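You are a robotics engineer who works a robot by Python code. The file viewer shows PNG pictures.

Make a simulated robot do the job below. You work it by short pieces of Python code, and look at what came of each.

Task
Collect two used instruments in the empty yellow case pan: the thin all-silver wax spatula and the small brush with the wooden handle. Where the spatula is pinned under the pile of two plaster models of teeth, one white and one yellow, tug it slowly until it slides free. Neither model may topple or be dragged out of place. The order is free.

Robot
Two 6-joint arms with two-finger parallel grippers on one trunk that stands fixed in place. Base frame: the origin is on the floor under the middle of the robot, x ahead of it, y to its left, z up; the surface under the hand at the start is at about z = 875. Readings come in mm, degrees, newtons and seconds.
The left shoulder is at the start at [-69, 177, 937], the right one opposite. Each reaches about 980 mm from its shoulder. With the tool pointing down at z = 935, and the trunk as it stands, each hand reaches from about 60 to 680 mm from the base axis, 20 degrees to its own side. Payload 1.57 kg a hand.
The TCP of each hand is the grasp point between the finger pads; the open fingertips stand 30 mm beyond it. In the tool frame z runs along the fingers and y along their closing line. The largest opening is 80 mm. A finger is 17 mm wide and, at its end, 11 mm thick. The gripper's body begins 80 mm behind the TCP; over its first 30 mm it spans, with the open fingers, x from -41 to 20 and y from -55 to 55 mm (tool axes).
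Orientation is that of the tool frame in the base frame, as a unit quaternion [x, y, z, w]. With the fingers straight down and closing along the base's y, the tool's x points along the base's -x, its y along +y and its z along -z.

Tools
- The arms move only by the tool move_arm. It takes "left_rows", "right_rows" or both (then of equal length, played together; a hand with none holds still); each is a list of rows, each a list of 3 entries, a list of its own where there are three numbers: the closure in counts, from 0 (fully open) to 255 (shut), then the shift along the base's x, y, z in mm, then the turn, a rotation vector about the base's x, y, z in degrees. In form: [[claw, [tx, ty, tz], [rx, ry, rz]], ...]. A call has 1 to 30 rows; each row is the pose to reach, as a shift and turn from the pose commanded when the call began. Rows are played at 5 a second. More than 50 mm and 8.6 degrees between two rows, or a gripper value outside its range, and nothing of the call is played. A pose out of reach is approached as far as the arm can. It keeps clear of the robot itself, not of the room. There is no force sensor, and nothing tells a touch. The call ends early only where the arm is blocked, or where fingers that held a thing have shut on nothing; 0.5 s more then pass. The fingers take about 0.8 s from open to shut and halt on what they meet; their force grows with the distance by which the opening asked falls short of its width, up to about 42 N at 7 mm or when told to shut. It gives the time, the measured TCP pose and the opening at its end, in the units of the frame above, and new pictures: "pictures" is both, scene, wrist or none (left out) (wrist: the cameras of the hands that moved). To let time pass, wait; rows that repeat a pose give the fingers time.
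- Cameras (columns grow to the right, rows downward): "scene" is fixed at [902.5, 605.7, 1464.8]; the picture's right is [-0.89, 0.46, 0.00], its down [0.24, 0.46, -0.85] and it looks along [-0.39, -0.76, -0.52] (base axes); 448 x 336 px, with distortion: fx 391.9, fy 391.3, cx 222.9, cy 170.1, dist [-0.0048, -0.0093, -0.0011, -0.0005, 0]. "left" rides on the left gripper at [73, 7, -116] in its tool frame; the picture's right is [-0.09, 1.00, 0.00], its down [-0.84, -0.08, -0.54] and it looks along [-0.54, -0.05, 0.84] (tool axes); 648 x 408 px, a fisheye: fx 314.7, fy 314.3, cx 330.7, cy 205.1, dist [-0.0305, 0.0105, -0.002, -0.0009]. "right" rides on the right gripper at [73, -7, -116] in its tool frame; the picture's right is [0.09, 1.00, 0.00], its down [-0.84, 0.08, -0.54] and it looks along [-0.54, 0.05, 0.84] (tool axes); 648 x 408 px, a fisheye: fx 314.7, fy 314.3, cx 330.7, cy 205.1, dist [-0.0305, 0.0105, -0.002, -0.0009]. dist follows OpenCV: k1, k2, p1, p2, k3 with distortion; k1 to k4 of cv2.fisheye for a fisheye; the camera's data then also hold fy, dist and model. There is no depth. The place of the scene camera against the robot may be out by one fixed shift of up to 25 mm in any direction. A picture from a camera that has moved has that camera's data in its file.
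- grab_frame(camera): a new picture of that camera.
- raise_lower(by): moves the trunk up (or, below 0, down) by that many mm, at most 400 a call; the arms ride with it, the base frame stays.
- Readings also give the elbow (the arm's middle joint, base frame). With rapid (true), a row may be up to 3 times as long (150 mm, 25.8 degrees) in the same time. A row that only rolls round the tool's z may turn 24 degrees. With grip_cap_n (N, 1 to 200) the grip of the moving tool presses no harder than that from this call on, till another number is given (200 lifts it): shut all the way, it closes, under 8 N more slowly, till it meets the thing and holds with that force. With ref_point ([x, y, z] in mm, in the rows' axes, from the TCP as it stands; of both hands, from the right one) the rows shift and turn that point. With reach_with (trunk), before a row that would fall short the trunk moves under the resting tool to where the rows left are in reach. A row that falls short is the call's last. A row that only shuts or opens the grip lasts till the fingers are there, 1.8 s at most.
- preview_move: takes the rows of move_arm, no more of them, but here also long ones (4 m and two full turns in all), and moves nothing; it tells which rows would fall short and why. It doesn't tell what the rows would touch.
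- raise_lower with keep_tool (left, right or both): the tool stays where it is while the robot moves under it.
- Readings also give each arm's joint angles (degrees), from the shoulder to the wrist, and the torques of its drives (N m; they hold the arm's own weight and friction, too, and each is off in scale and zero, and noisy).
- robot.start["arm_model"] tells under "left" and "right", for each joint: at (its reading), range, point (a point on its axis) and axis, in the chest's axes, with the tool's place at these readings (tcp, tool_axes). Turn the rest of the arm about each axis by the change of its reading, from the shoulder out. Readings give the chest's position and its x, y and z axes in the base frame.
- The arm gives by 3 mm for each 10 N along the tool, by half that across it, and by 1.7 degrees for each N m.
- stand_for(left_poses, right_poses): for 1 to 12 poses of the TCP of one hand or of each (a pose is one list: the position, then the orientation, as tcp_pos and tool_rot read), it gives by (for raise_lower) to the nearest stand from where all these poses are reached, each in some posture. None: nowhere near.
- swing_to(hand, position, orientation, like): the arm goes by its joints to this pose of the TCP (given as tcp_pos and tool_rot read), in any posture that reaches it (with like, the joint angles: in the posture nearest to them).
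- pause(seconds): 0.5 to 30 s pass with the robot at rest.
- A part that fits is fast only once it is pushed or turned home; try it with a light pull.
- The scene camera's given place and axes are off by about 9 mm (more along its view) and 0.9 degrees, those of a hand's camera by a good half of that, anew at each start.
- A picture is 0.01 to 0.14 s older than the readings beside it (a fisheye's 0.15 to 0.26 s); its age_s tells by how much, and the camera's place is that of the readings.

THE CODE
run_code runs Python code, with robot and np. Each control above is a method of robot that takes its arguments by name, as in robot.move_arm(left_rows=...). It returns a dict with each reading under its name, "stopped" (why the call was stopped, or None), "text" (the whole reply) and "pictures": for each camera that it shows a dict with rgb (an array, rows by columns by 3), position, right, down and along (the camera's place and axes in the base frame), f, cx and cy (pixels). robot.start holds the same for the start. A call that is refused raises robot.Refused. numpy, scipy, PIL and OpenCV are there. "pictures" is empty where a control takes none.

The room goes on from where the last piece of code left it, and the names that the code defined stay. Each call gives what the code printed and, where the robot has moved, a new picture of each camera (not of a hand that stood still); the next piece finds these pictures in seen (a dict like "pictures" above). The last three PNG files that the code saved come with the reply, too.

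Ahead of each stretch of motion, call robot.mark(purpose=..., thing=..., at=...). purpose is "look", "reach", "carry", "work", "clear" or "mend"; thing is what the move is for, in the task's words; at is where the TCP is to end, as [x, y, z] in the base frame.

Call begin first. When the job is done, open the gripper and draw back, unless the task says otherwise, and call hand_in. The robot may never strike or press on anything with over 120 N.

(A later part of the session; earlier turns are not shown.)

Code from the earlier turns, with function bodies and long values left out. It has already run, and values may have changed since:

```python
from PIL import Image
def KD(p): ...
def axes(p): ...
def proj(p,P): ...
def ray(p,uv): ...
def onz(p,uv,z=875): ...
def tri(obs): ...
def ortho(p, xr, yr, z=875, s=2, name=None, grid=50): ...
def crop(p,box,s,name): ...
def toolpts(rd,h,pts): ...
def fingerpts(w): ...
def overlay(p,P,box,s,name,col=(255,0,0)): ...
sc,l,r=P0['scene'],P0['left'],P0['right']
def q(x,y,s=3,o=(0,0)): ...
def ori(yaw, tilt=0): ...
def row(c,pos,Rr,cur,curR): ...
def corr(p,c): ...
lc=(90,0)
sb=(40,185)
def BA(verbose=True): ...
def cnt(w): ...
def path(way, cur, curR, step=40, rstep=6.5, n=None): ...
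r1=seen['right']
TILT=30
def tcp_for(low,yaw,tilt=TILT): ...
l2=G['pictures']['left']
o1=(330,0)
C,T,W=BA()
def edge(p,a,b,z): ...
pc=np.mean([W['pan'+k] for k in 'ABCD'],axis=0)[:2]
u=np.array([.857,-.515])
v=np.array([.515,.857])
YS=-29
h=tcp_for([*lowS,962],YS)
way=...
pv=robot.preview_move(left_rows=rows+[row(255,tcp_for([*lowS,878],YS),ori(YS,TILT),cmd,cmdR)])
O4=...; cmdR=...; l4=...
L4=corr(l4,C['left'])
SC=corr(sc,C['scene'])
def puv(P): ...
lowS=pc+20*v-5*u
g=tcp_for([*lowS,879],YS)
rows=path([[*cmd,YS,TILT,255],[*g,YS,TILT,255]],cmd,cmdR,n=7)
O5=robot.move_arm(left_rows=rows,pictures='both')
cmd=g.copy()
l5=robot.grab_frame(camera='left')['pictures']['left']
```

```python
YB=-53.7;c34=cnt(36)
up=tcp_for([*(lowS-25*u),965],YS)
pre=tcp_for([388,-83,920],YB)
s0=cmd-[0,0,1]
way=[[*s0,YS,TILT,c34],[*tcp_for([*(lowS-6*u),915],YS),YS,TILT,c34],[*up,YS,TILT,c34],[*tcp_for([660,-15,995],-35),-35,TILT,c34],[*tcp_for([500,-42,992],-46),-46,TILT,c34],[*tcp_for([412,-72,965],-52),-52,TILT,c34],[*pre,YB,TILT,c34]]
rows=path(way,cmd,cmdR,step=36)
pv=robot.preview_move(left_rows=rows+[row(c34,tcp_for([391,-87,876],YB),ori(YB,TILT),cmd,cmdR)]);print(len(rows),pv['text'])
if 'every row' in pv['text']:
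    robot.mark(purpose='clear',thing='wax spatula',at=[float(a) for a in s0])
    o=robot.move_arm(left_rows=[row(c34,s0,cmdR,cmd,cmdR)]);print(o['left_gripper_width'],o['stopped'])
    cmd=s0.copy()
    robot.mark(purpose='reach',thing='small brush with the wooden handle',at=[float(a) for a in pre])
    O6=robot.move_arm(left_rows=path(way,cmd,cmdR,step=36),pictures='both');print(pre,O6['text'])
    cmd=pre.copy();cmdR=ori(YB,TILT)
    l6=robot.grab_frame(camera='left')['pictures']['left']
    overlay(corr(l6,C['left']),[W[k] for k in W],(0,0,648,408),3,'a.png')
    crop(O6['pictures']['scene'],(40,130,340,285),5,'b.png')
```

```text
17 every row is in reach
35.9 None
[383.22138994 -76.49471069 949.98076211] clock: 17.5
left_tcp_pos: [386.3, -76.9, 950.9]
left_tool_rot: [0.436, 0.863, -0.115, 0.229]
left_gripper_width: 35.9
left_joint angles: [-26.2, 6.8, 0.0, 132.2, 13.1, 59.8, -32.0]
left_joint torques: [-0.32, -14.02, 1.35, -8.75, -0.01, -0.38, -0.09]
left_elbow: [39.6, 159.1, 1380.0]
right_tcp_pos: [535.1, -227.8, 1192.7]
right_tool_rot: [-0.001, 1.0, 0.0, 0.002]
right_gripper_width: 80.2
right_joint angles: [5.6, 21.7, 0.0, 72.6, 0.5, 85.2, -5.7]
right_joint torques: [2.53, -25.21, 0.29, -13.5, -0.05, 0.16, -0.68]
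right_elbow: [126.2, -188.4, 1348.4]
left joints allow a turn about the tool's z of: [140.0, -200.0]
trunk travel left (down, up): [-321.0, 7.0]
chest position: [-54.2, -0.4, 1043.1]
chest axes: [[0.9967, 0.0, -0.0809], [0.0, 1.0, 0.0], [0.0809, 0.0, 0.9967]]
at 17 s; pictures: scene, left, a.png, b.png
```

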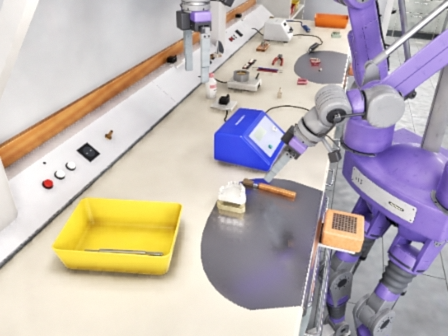

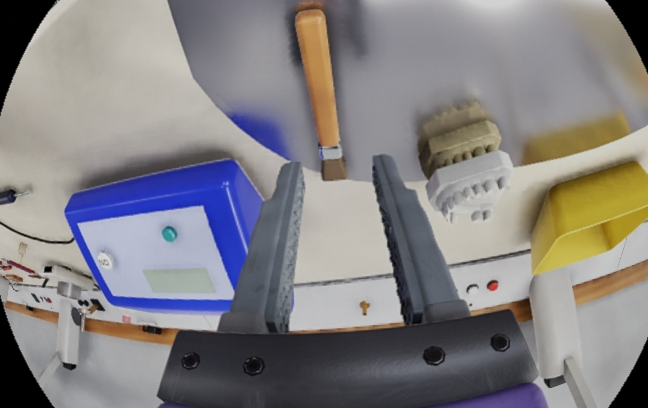

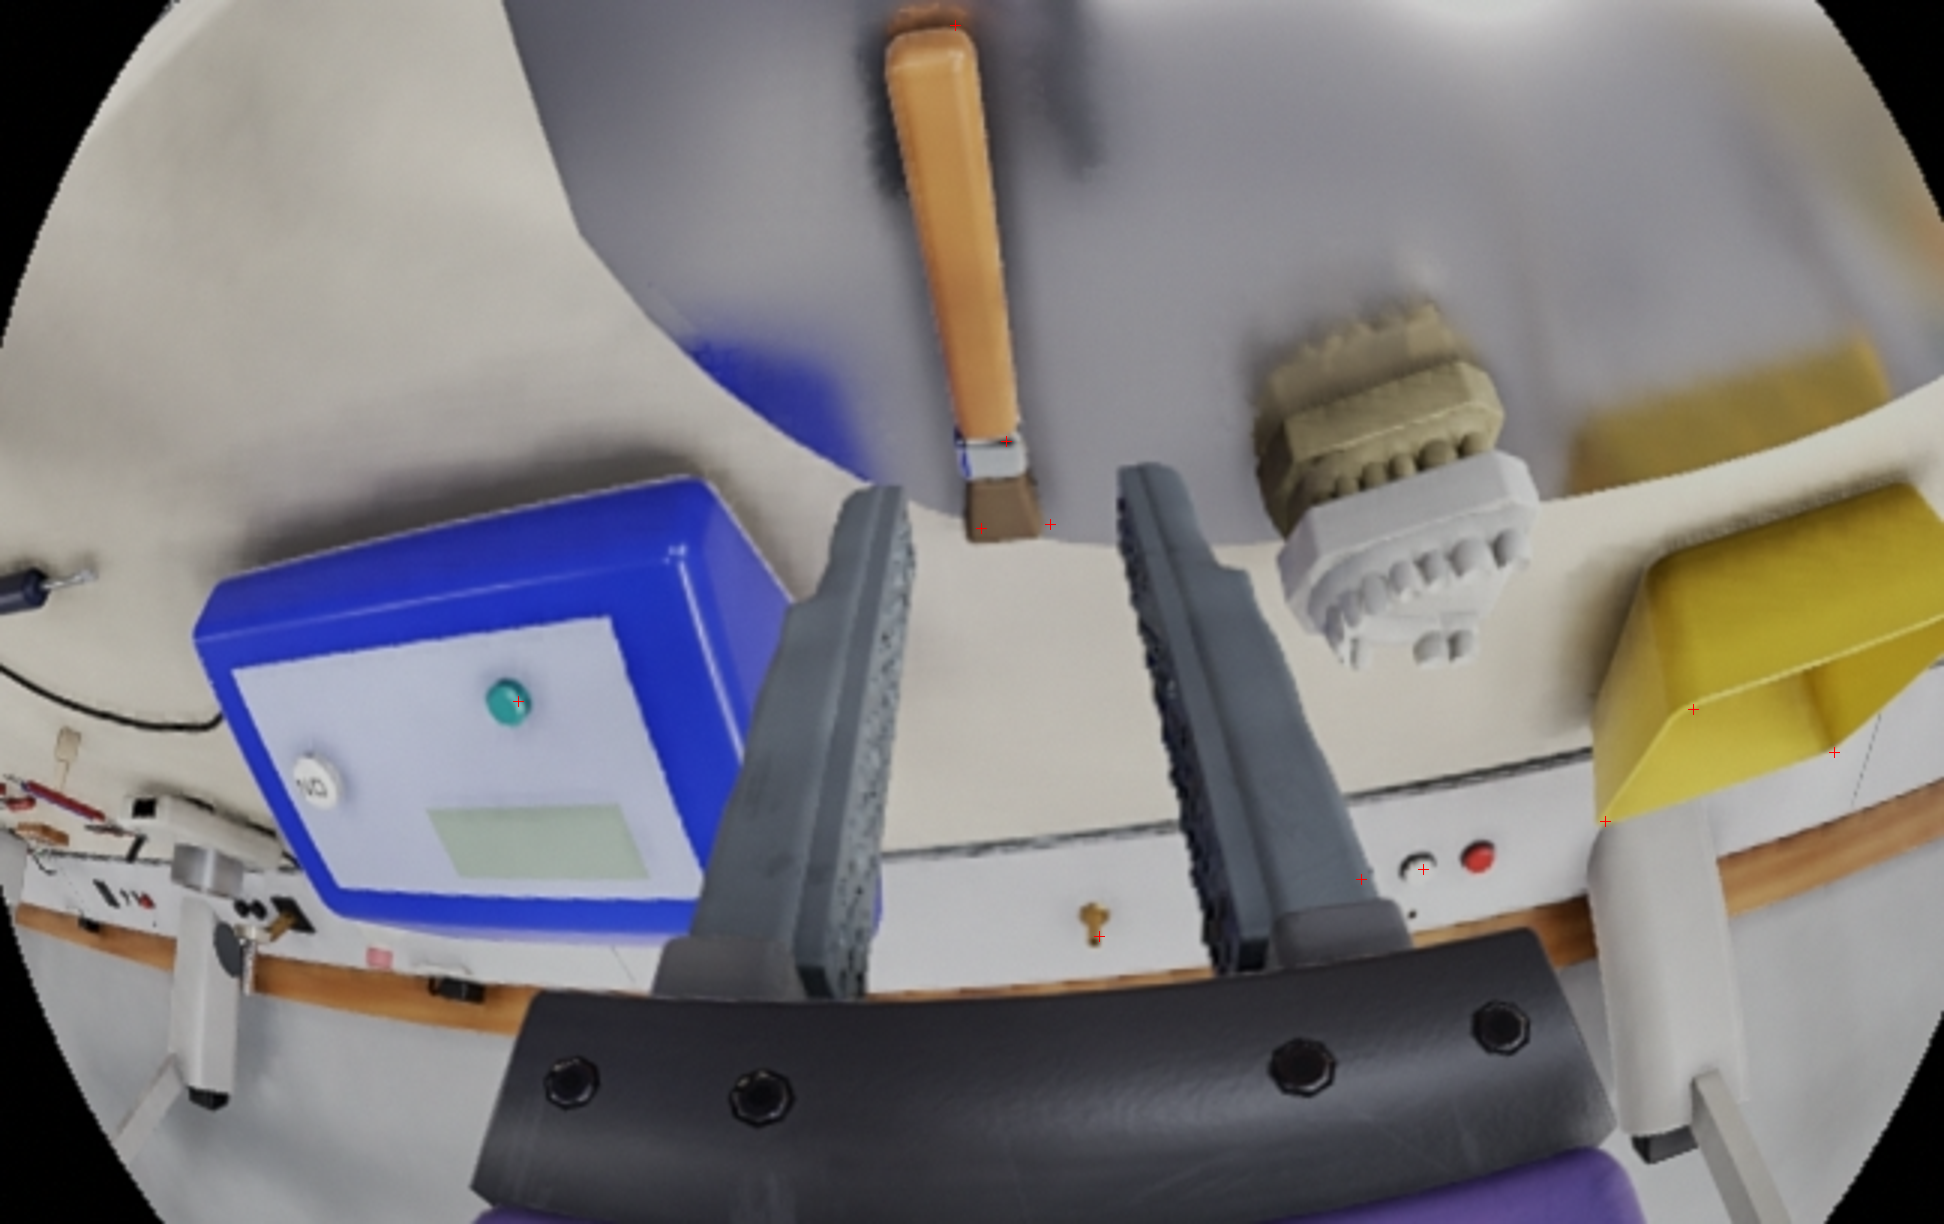

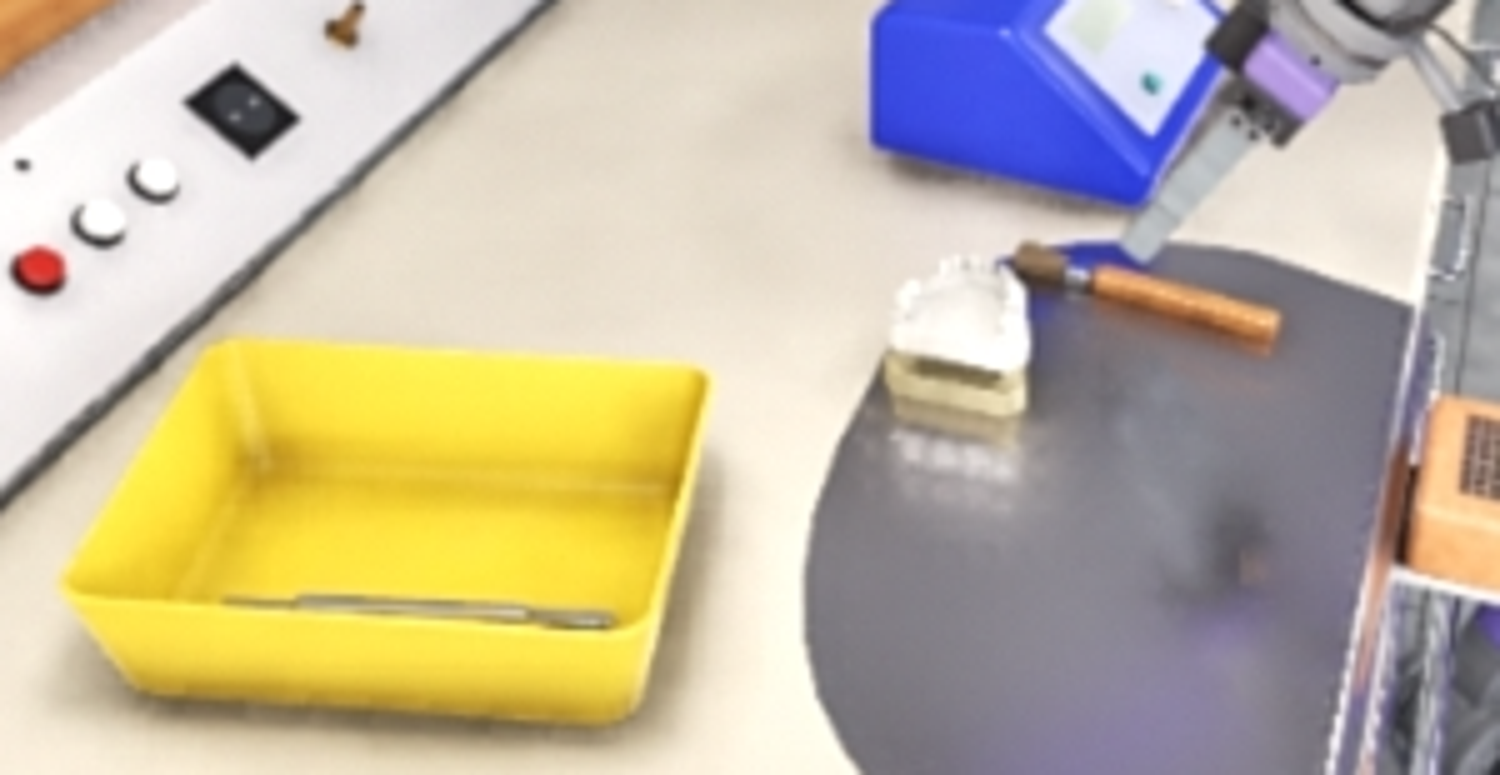

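```python
L6=corr(l6,C['left']);L0=corr(l,C['left'])
print(l6['position'],O6['pictures']['left']['position'])
E=[onz(L6,q(*a),882) for a in [(887,70),(976,62),(920,250),(1001,245),(955,425),(1020,420)]]
M=[(E[i]+E[i+1])/2 for i in(0,2,4)];print(np.round(M,1),[np.linalg.norm(E[i]-E[i+1]).round(1) for i in(0,2,4)])
print(np.degrees(np.arctan2(*(M[2]-M[0])[[1,0]])))
print(tri([(L6,q(994,460)),(L0,q(186,612,6,lc))]),tri([(L6,q(1040,538)),(L0,q(143,742,6,lc))]),tri([(L6,q(930,45)),(L0,q(432,222,6,lc))]))
print(toolpts(O6,'left',[[8,0,30]]))
```

```text
[ 319.    24.2 1016.8] [ 319.    24.2 1016.8]
[[ 352.2  -41.8  882. ]
 [ 376.1  -73.5  882. ]
 [ 407.8 -115.9  882. ]] [np.float64(13.8), np.float64(14.8), np.float64(14.7)]
-53.07704310820362
(array([ 415.8, -122.6,  883.2]), [2.6, 2.6]) (array([ 442.3, -143.7,  886.2]), [1.9, 1.9]) (array([350.6, -38.6, 877.4]), [1.9, 1.9])
[[391.02305606 -83.24304384 920.8757009 ]]
at 17 s; pictures: none, as the robot has not moved
```

```python
YB2=-53.3
g=tcp_for([386,-88,876.5],YB2)
robot.mark(purpose='reach',thing='small brush with the wooden handle',at=[float(a) for a in g])
rows=path([[*cmd,YB,TILT,c34],[*g,YB2,TILT,c34]],cmd,cmdR,n=5)
rows.append(row(255,g,ori(YB2,TILT),cmd,cmdR))
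O7=robot.move_arm(left_rows=rows,grip_cap_n=20,pictures='both');print(g,O7['text'])
cmd=g.copy();cmdR=ori(YB2,TILT)
print(toolpts(O7,'left',[[8,0,30]]))
l7=robot.grab_frame(camera='left')['pictures']['left']
crop(l7,(250,20,430,260),5,'a.png')
```

```text
[381.17609127 -81.52822994 906.48076211] clock: 20.7
left_tcp_pos: [381.7, -81.2, 907.0]
left_tool_rot: [0.432, 0.865, -0.114, 0.23]
left_gripper_width: 13.1
left_joint angles: [-27.0, 13.8, 0.0, 142.1, 12.5, 59.5, -30.5]
left_joint torques: [-0.02, -14.88, 1.43, -7.46, 0.03, -0.48, -0.18]
left_elbow: [75.2, 140.8, 1368.6]
right_tcp_pos: [535.1, -227.8, 1192.7]
right_tool_rot: [-0.001, 1.0, 0.0, 0.002]
right_gripper_width: 80.2
right_joint angles: [5.6, 21.7, 0.0, 72.6, 0.5, 85.2, -5.7]
right_joint torques: [1.66, -24.12, 0.1, -13.32, -0.12, 0.14, -0.64]
right_elbow: [126.2, -188.4, 1348.4]
left joints allow a turn about the tool's z of: [140.0, -200.0]
trunk travel left (down, up): [-321.0, 7.0]
chest position: [-54.1, -0.4, 1043.1]
chest axes: [[0.9967, 0.0, -0.0809], [0.0, 1.0, 0.0], [0.0809, 0.0, 0.9967]]
[[386.5049643  -87.51413597 876.98260496]]
at 21 s; pictures: scene, left, a.png
```

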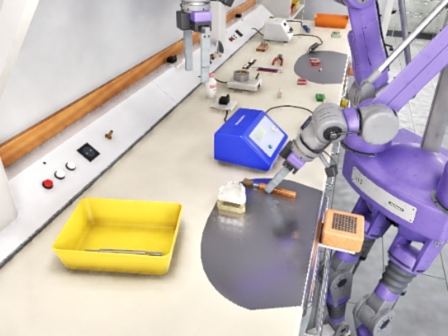

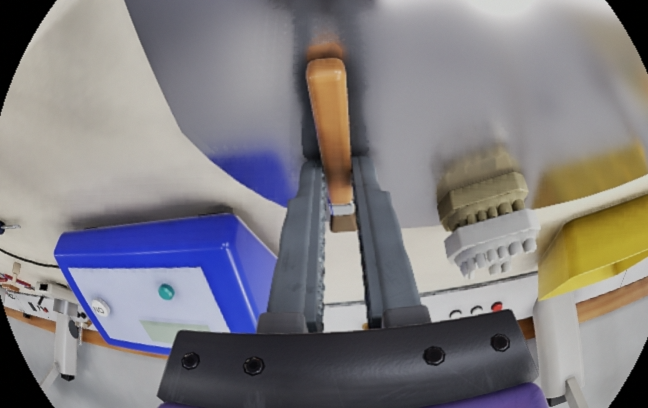

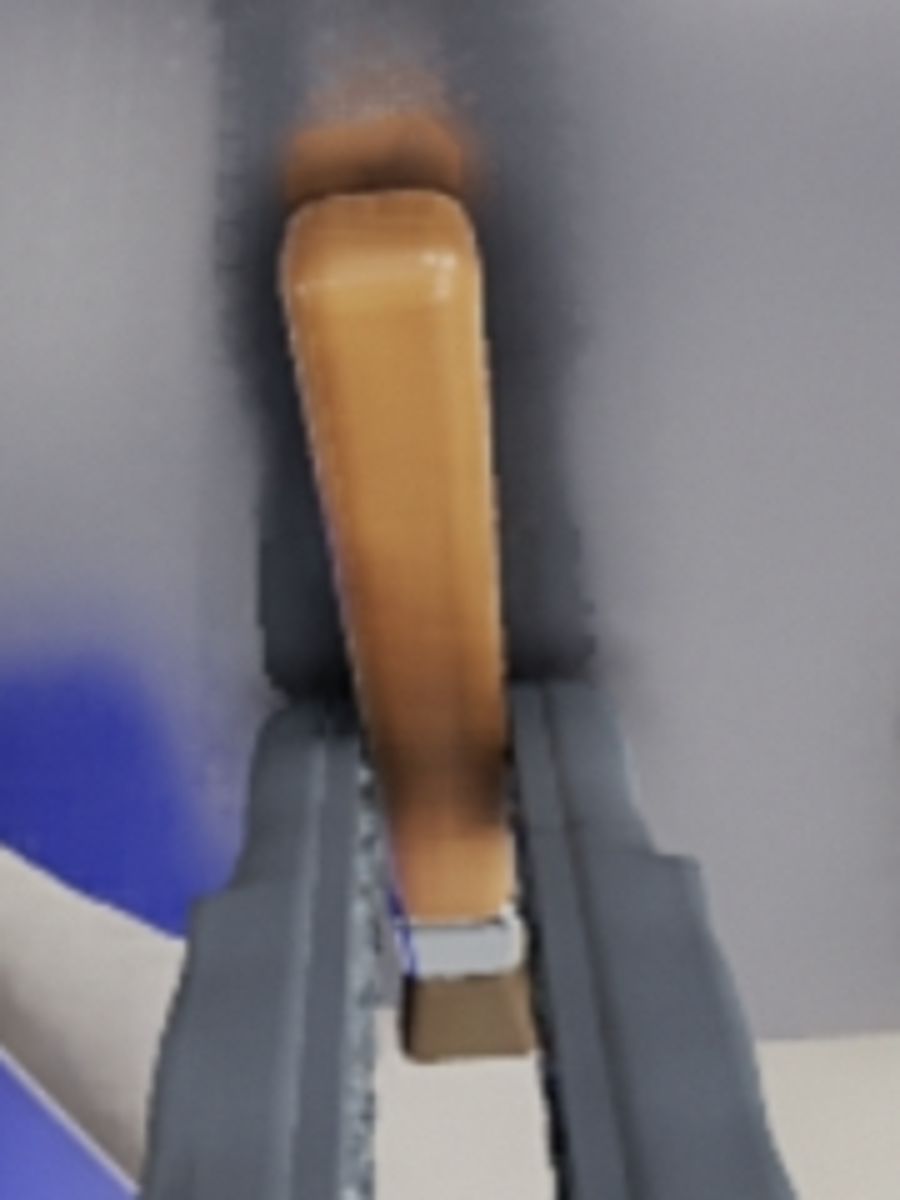

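```python
lowB=pc-22*v-8*u;YP=-31
h=tcp_for([*lowB,962],YP)
way=[[*cmd,YB2,TILT,255],[*tcp_for([388,-86,925],-53),-53,TILT,255],[*tcp_for([425,-80,977],-50),-50,TILT,255],[*tcp_for([520,-72,992],-44),-44,TILT,255],[*tcp_for([680,-61,986],-35),-35,TILT,255],[*h,YP,TILT,255]]
rows=path(way,cmd,cmdR,step=32)
pv=robot.preview_move(left_rows=rows+[row(255,tcp_for([*lowB,878],YP),ori(YP,TILT),cmd,cmdR)]);print(len(rows),pv['text'])
if 'every row' in pv['text']:
    robot.mark(purpose='carry',thing='small brush with the wooden handle',at=[float(a) for a in tcp_for([*lowB,879],YP)])
    O8=robot.move_arm(left_rows=rows,pictures='both');print(h,O8['text'])
    cmd=h.copy();cmdR=ori(YP,TILT)
    l8=robot.grab_frame(camera='left')['pictures']['left']
    overlay(corr(l8,C['left']),[W[k] for k in W],(0,0,648,408),2,'a.png')
    crop(O8['pictures']['scene'],(40,130,260,285),5,'b.png')
```

```text
17 every row is in reach
[763.63727245 -53.47481436 991.98076211] clock: 24.6
left_tcp_pos: [766.3, -51.4, 994.4]
left_tool_rot: [0.259, 0.931, -0.068, 0.249]
left_gripper_width: 13.1
left_joint angles: [-14.1, 57.0, 0.0, 87.9, 8.7, 56.9, -20.3]
left_joint torques: [-0.41, -30.13, 1.4, -10.95, -0.11, -0.61, -0.18]
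left_elbow: [268.2, 104.4, 1203.8]
right_tcp_pos: [535.0, -227.8, 1192.8]
right_tool_rot: [-0.001, 1.0, 0.0, 0.002]
right_gripper_width: 80.2
right_joint angles: [5.6, 21.7, 0.0, 72.5, 0.5, 85.2, -5.7]
right_joint torques: [2.5, -25.31, 0.3, -13.65, -0.08, 0.16, -0.68]
right_elbow: [126.2, -188.4, 1348.4]
left joints allow a turn about the tool's z of: [150.0, -190.0]
trunk travel left (down, up): [-321.0, 7.0]
chest position: [-54.2, -0.4, 1043.1]
chest axes: [[0.9967, 0.0, -0.0808], [0.0, 1.0, 0.0], [0.0808, 0.0, 0.9967]]
at 25 s; pictures: scene, left, a.png, b.png
```

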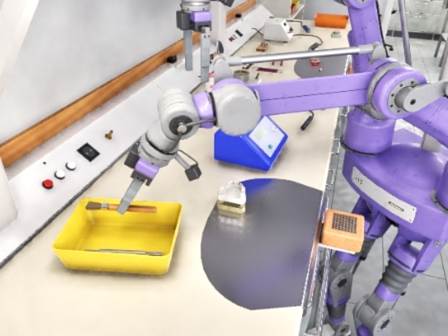

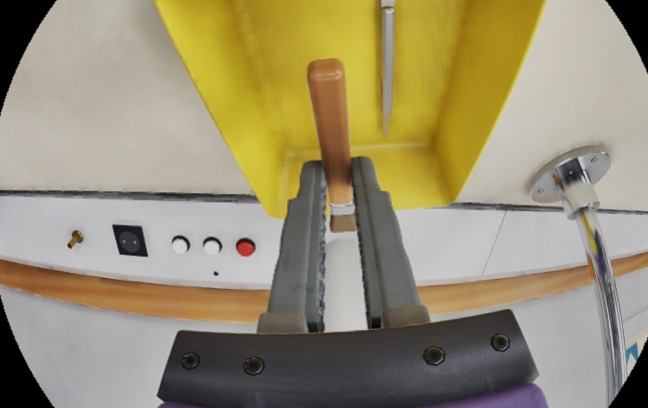

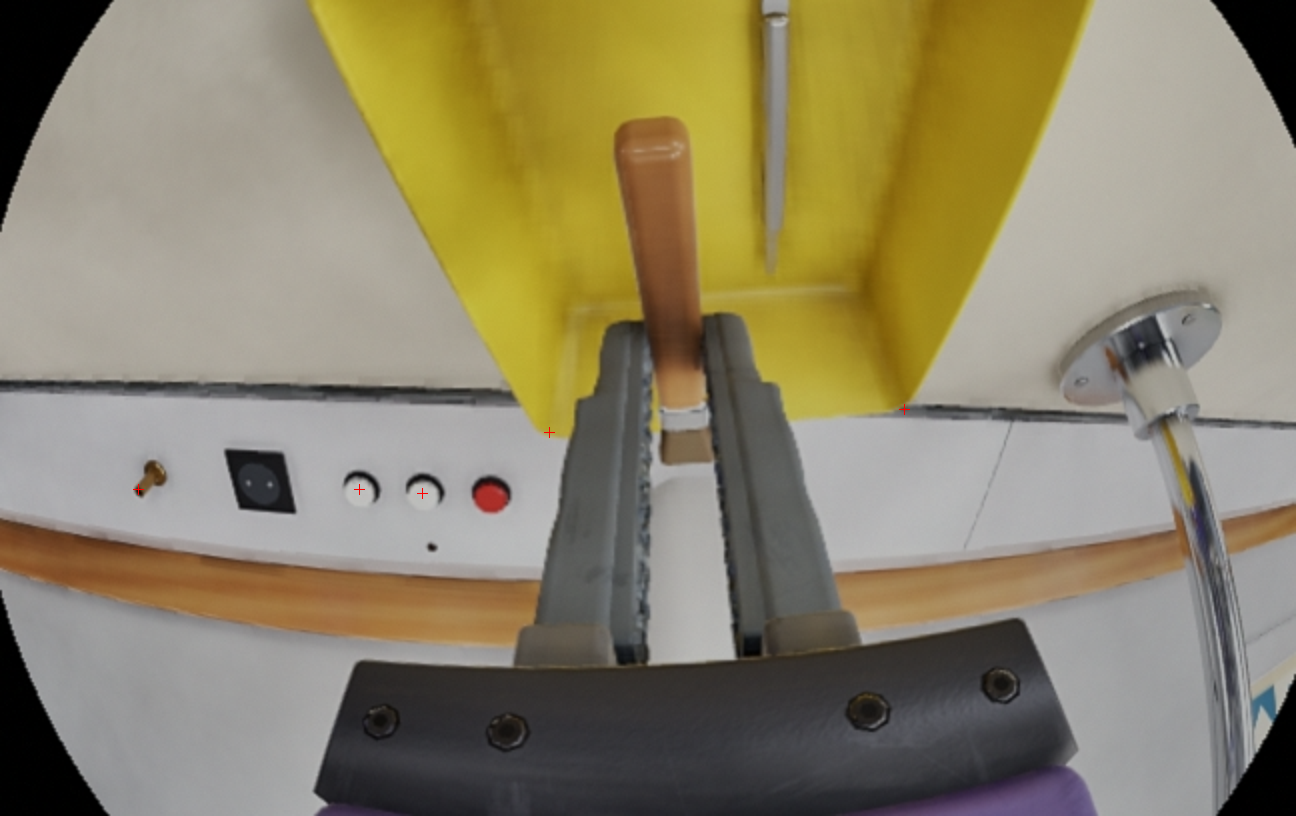

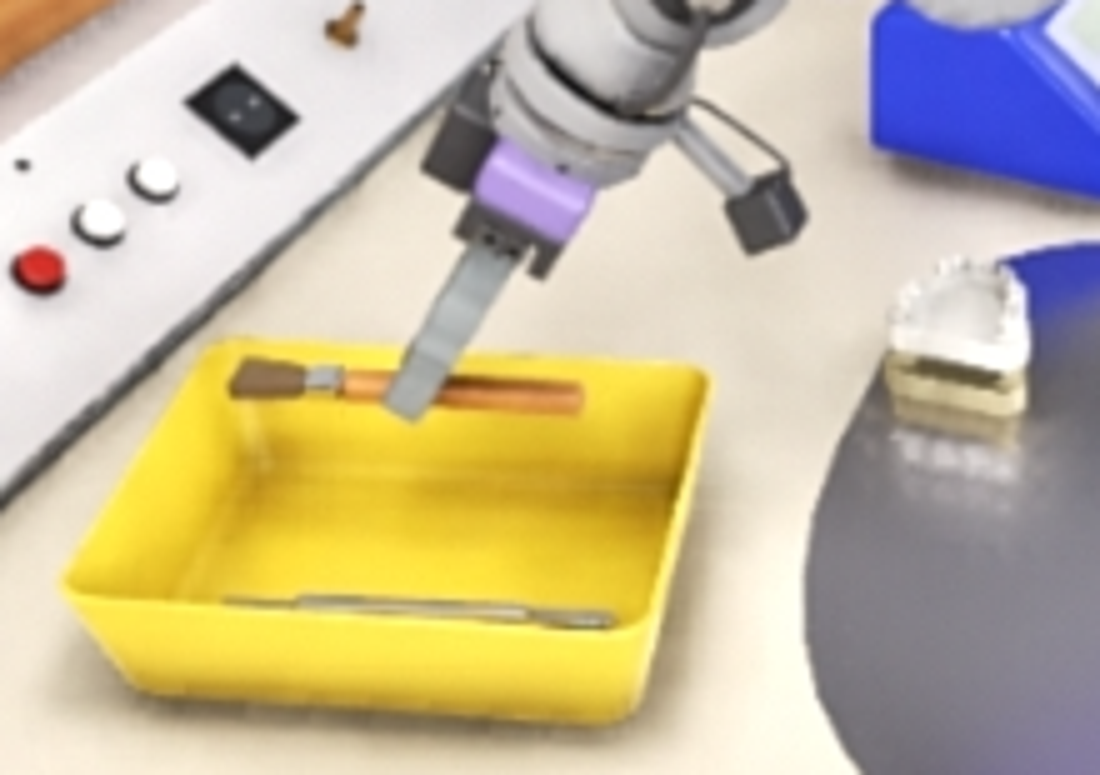

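```python
g=tcp_for([*lowB,878.5],YP)
rows=path([[*cmd,YP,TILT,255],[*g,YP,TILT,255]],cmd,cmdR,n=7)
O9=robot.move_arm(left_rows=rows,pictures='both');print(g,O9['text'])
cmd=g.copy()
print(toolpts(O9,'left',[[8,0,30]]))
crop(O9['pictures']['scene'],(40,130,240,285),6,'b.png')
```

```text
[763.63727245 -53.47481436 908.48076211] clock: 26.2
left_tcp_pos: [764.7, -53.9, 910.1]
left_tool_rot: [0.259, 0.931, -0.068, 0.249]
left_gripper_width: 13.1
left_joint angles: [-14.2, 60.1, 0.0, 100.3, 8.6, 57.0, -20.1]
left_joint torques: [-0.83, -29.6, 1.29, -10.64, -0.05, -0.6, -0.2]
left_elbow: [276.8, 105.4, 1186.5]
right_tcp_pos: [535.2, -227.8, 1192.7]
right_tool_rot: [-0.001, 1.0, 0.0, 0.002]
right_gripper_width: 80.2
right_joint angles: [5.6, 21.7, 0.0, 72.6, 0.5, 85.2, -5.7]
right_joint torques: [2.52, -25.32, 0.43, -12.94, -0.14, 0.13, -0.62]
right_elbow: [126.2, -188.4, 1348.4]
left joints allow a turn about the tool's z of: [150.0, -190.0]
trunk travel left (down, up): [-321.0, 7.0]
chest position: [-54.1, -0.4, 1043.1]
chest axes: [[0.9967, 0.0, -0.081], [0.0, 1.0, 0.0], [0.081, 0.0, 0.9967]]
[[771.61076867 -57.97888316 880.10660092]]
at 26 s; pictures: scene, left, b.png
```

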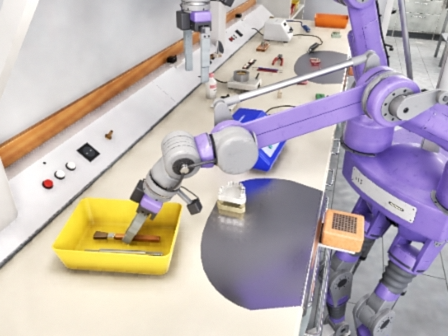

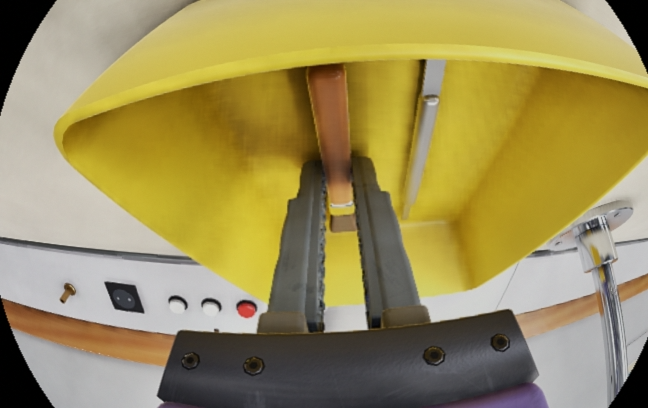

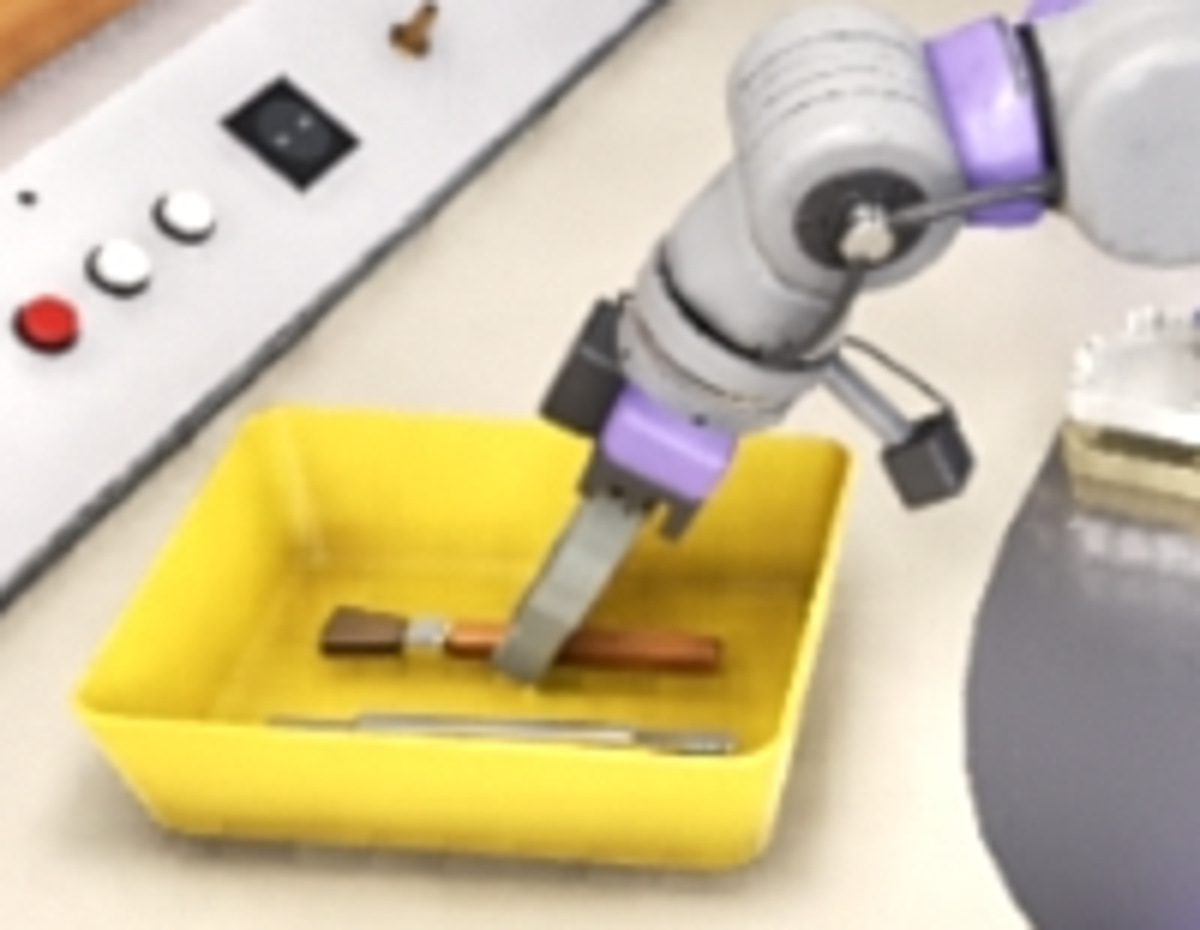

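```python
end=np.array([625,10,1085.])
way=[[*cmd,YP,TILT,c34],[*tcp_for([*(lowB-6*u),915],YP),YP,TILT,c34],[*tcp_for([*(lowB-28*u),968],YP),YP,TILT,c34],[*end,-25,18,0]]
rows=path(way,cmd,cmdR,step=36)
pv=robot.preview_move(left_rows=rows);print(len(rows),pv['text'])
if 'every row' in pv['text']:
    robot.mark(purpose='clear',thing='small brush with the wooden handle',at=[float(a) for a in end])
    o=robot.move_arm(left_rows=[[c34,[0,0,0],[0,0,0]]]);print(o['left_gripper_width'],o['stopped'])
    O10=robot.move_arm(left_rows=rows,pictures='both');print(O10['text'])
    s1=O10['pictures']['scene']
    Image.fromarray(np.vstack([crop(sc,(30,100,380,300),4,None),crop(s1,(30,100,380,300),4,None)])).save('b.png')
```

```text
9 every row is in reach
36.0 None
clock: 29.3
left_tcp_pos: [625.6, 8.9, 1086.2]
left_tool_rot: [0.215, 0.964, -0.032, 0.152]
left_gripper_width: 80.1
left_joint angles: [-13.9, 29.0, 0.0, 89.8, 2.4, 68.0, -11.9]
left_joint torques: [-0.11, -23.92, 1.43, -11.39, -0.07, -0.29, -0.24]
left_elbow: [160.4, 135.7, 1330.1]
right_tcp_pos: [535.1, -227.8, 1192.6]
right_tool_rot: [-0.001, 1.0, 0.0, 0.001]
right_gripper_width: 80.2
right_joint angles: [5.6, 21.8, 0.0, 72.6, 0.5, 85.2, -5.7]
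right_joint torques: [1.68, -25.79, 0.37, -14.02, -0.15, 0.04, -0.51]
right_elbow: [126.2, -188.4, 1348.4]
left joints allow a turn about the tool's z of: [160.0, -180.0]
trunk travel left (down, up): [-321.0, 7.0]
chest position: [-54.2, -0.4, 1043.1]
chest axes: [[0.9967, 0.0, -0.081], [0.0, 1.0, 0.0], [0.081, 0.0, 0.9967]]
at 29 s; pictures: scene, left, b.png
```

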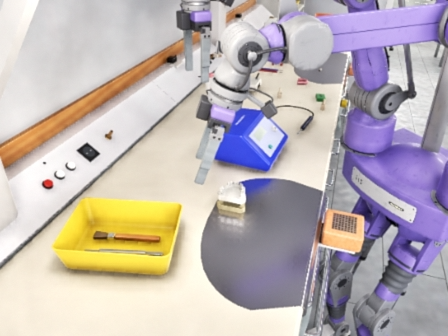

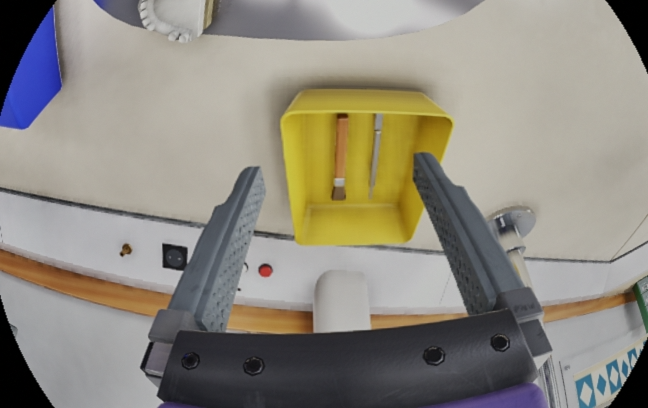

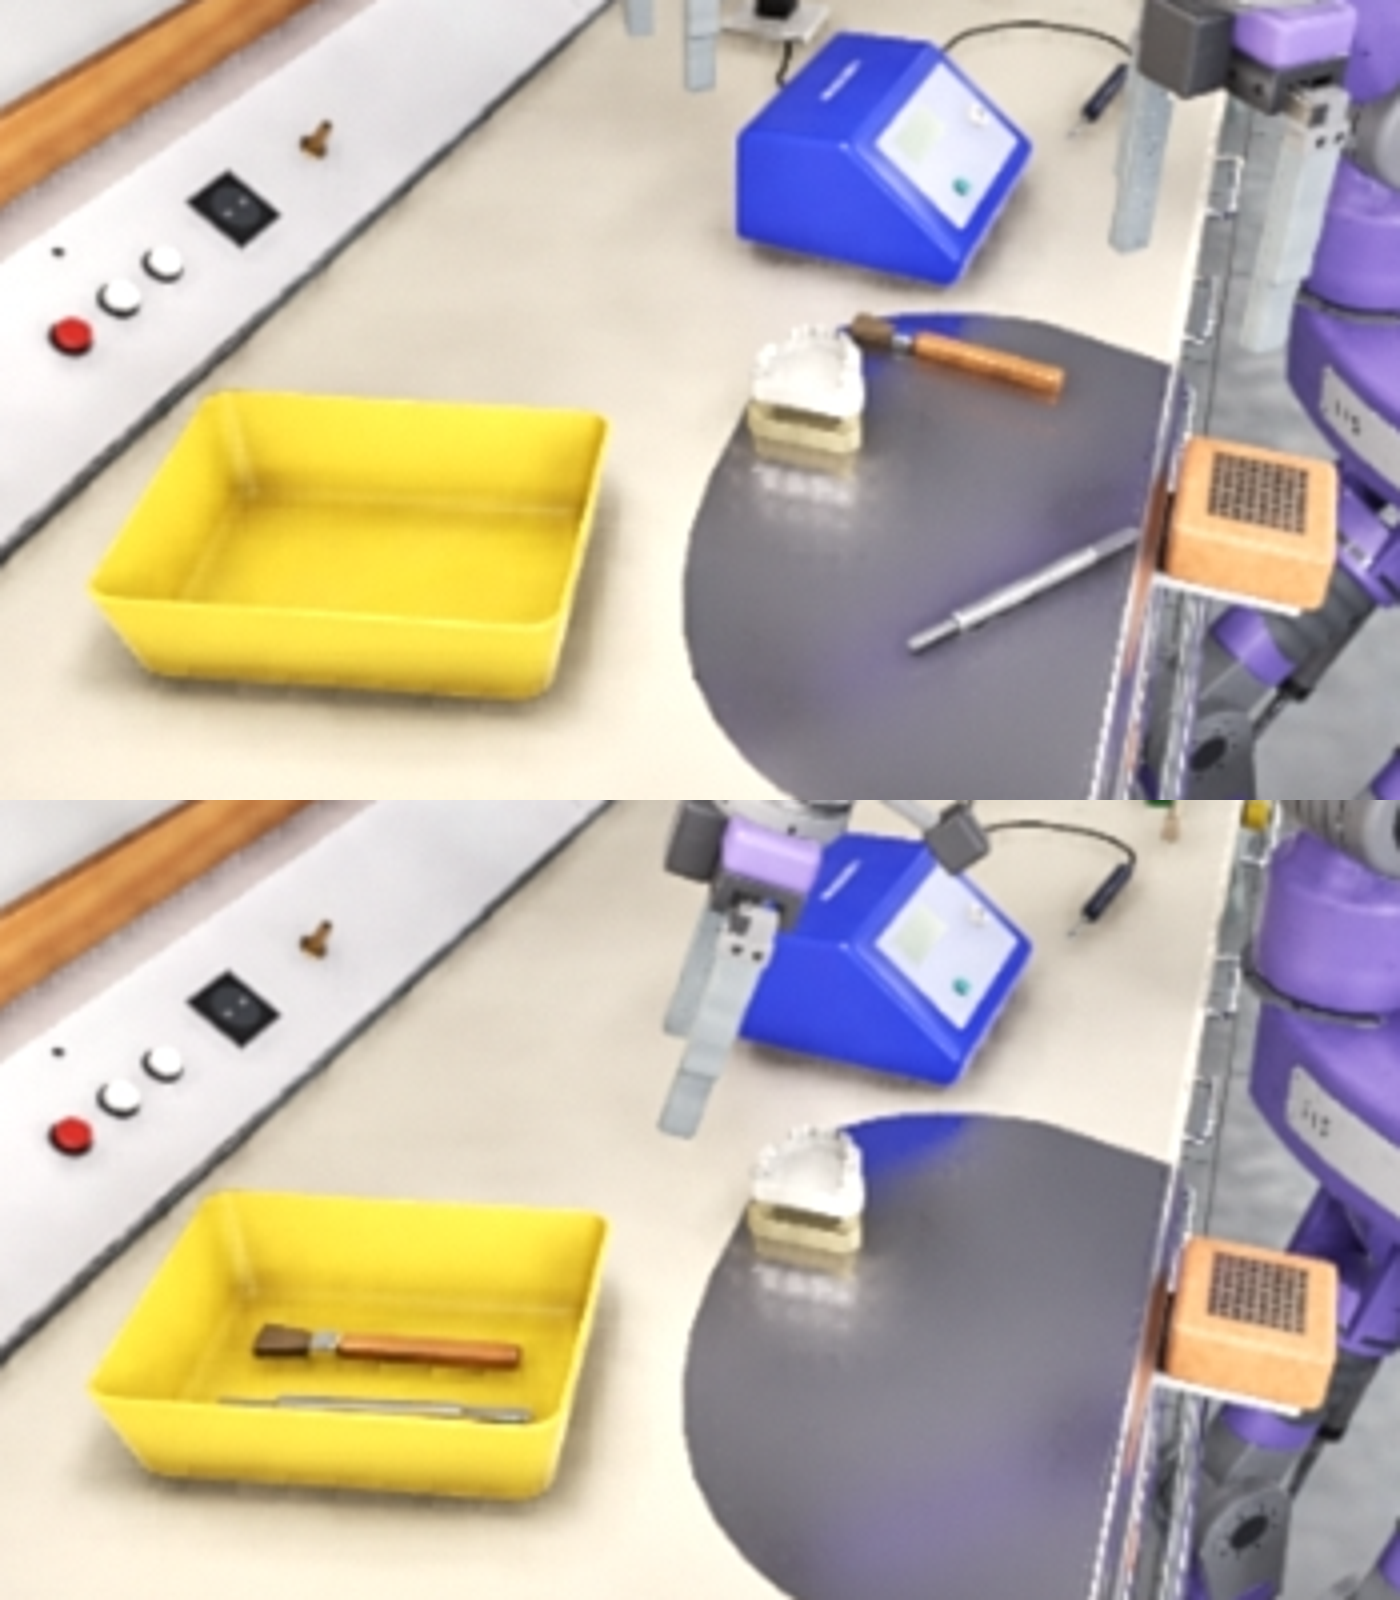

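Request:
hand_in()

```text
Handed in.
```

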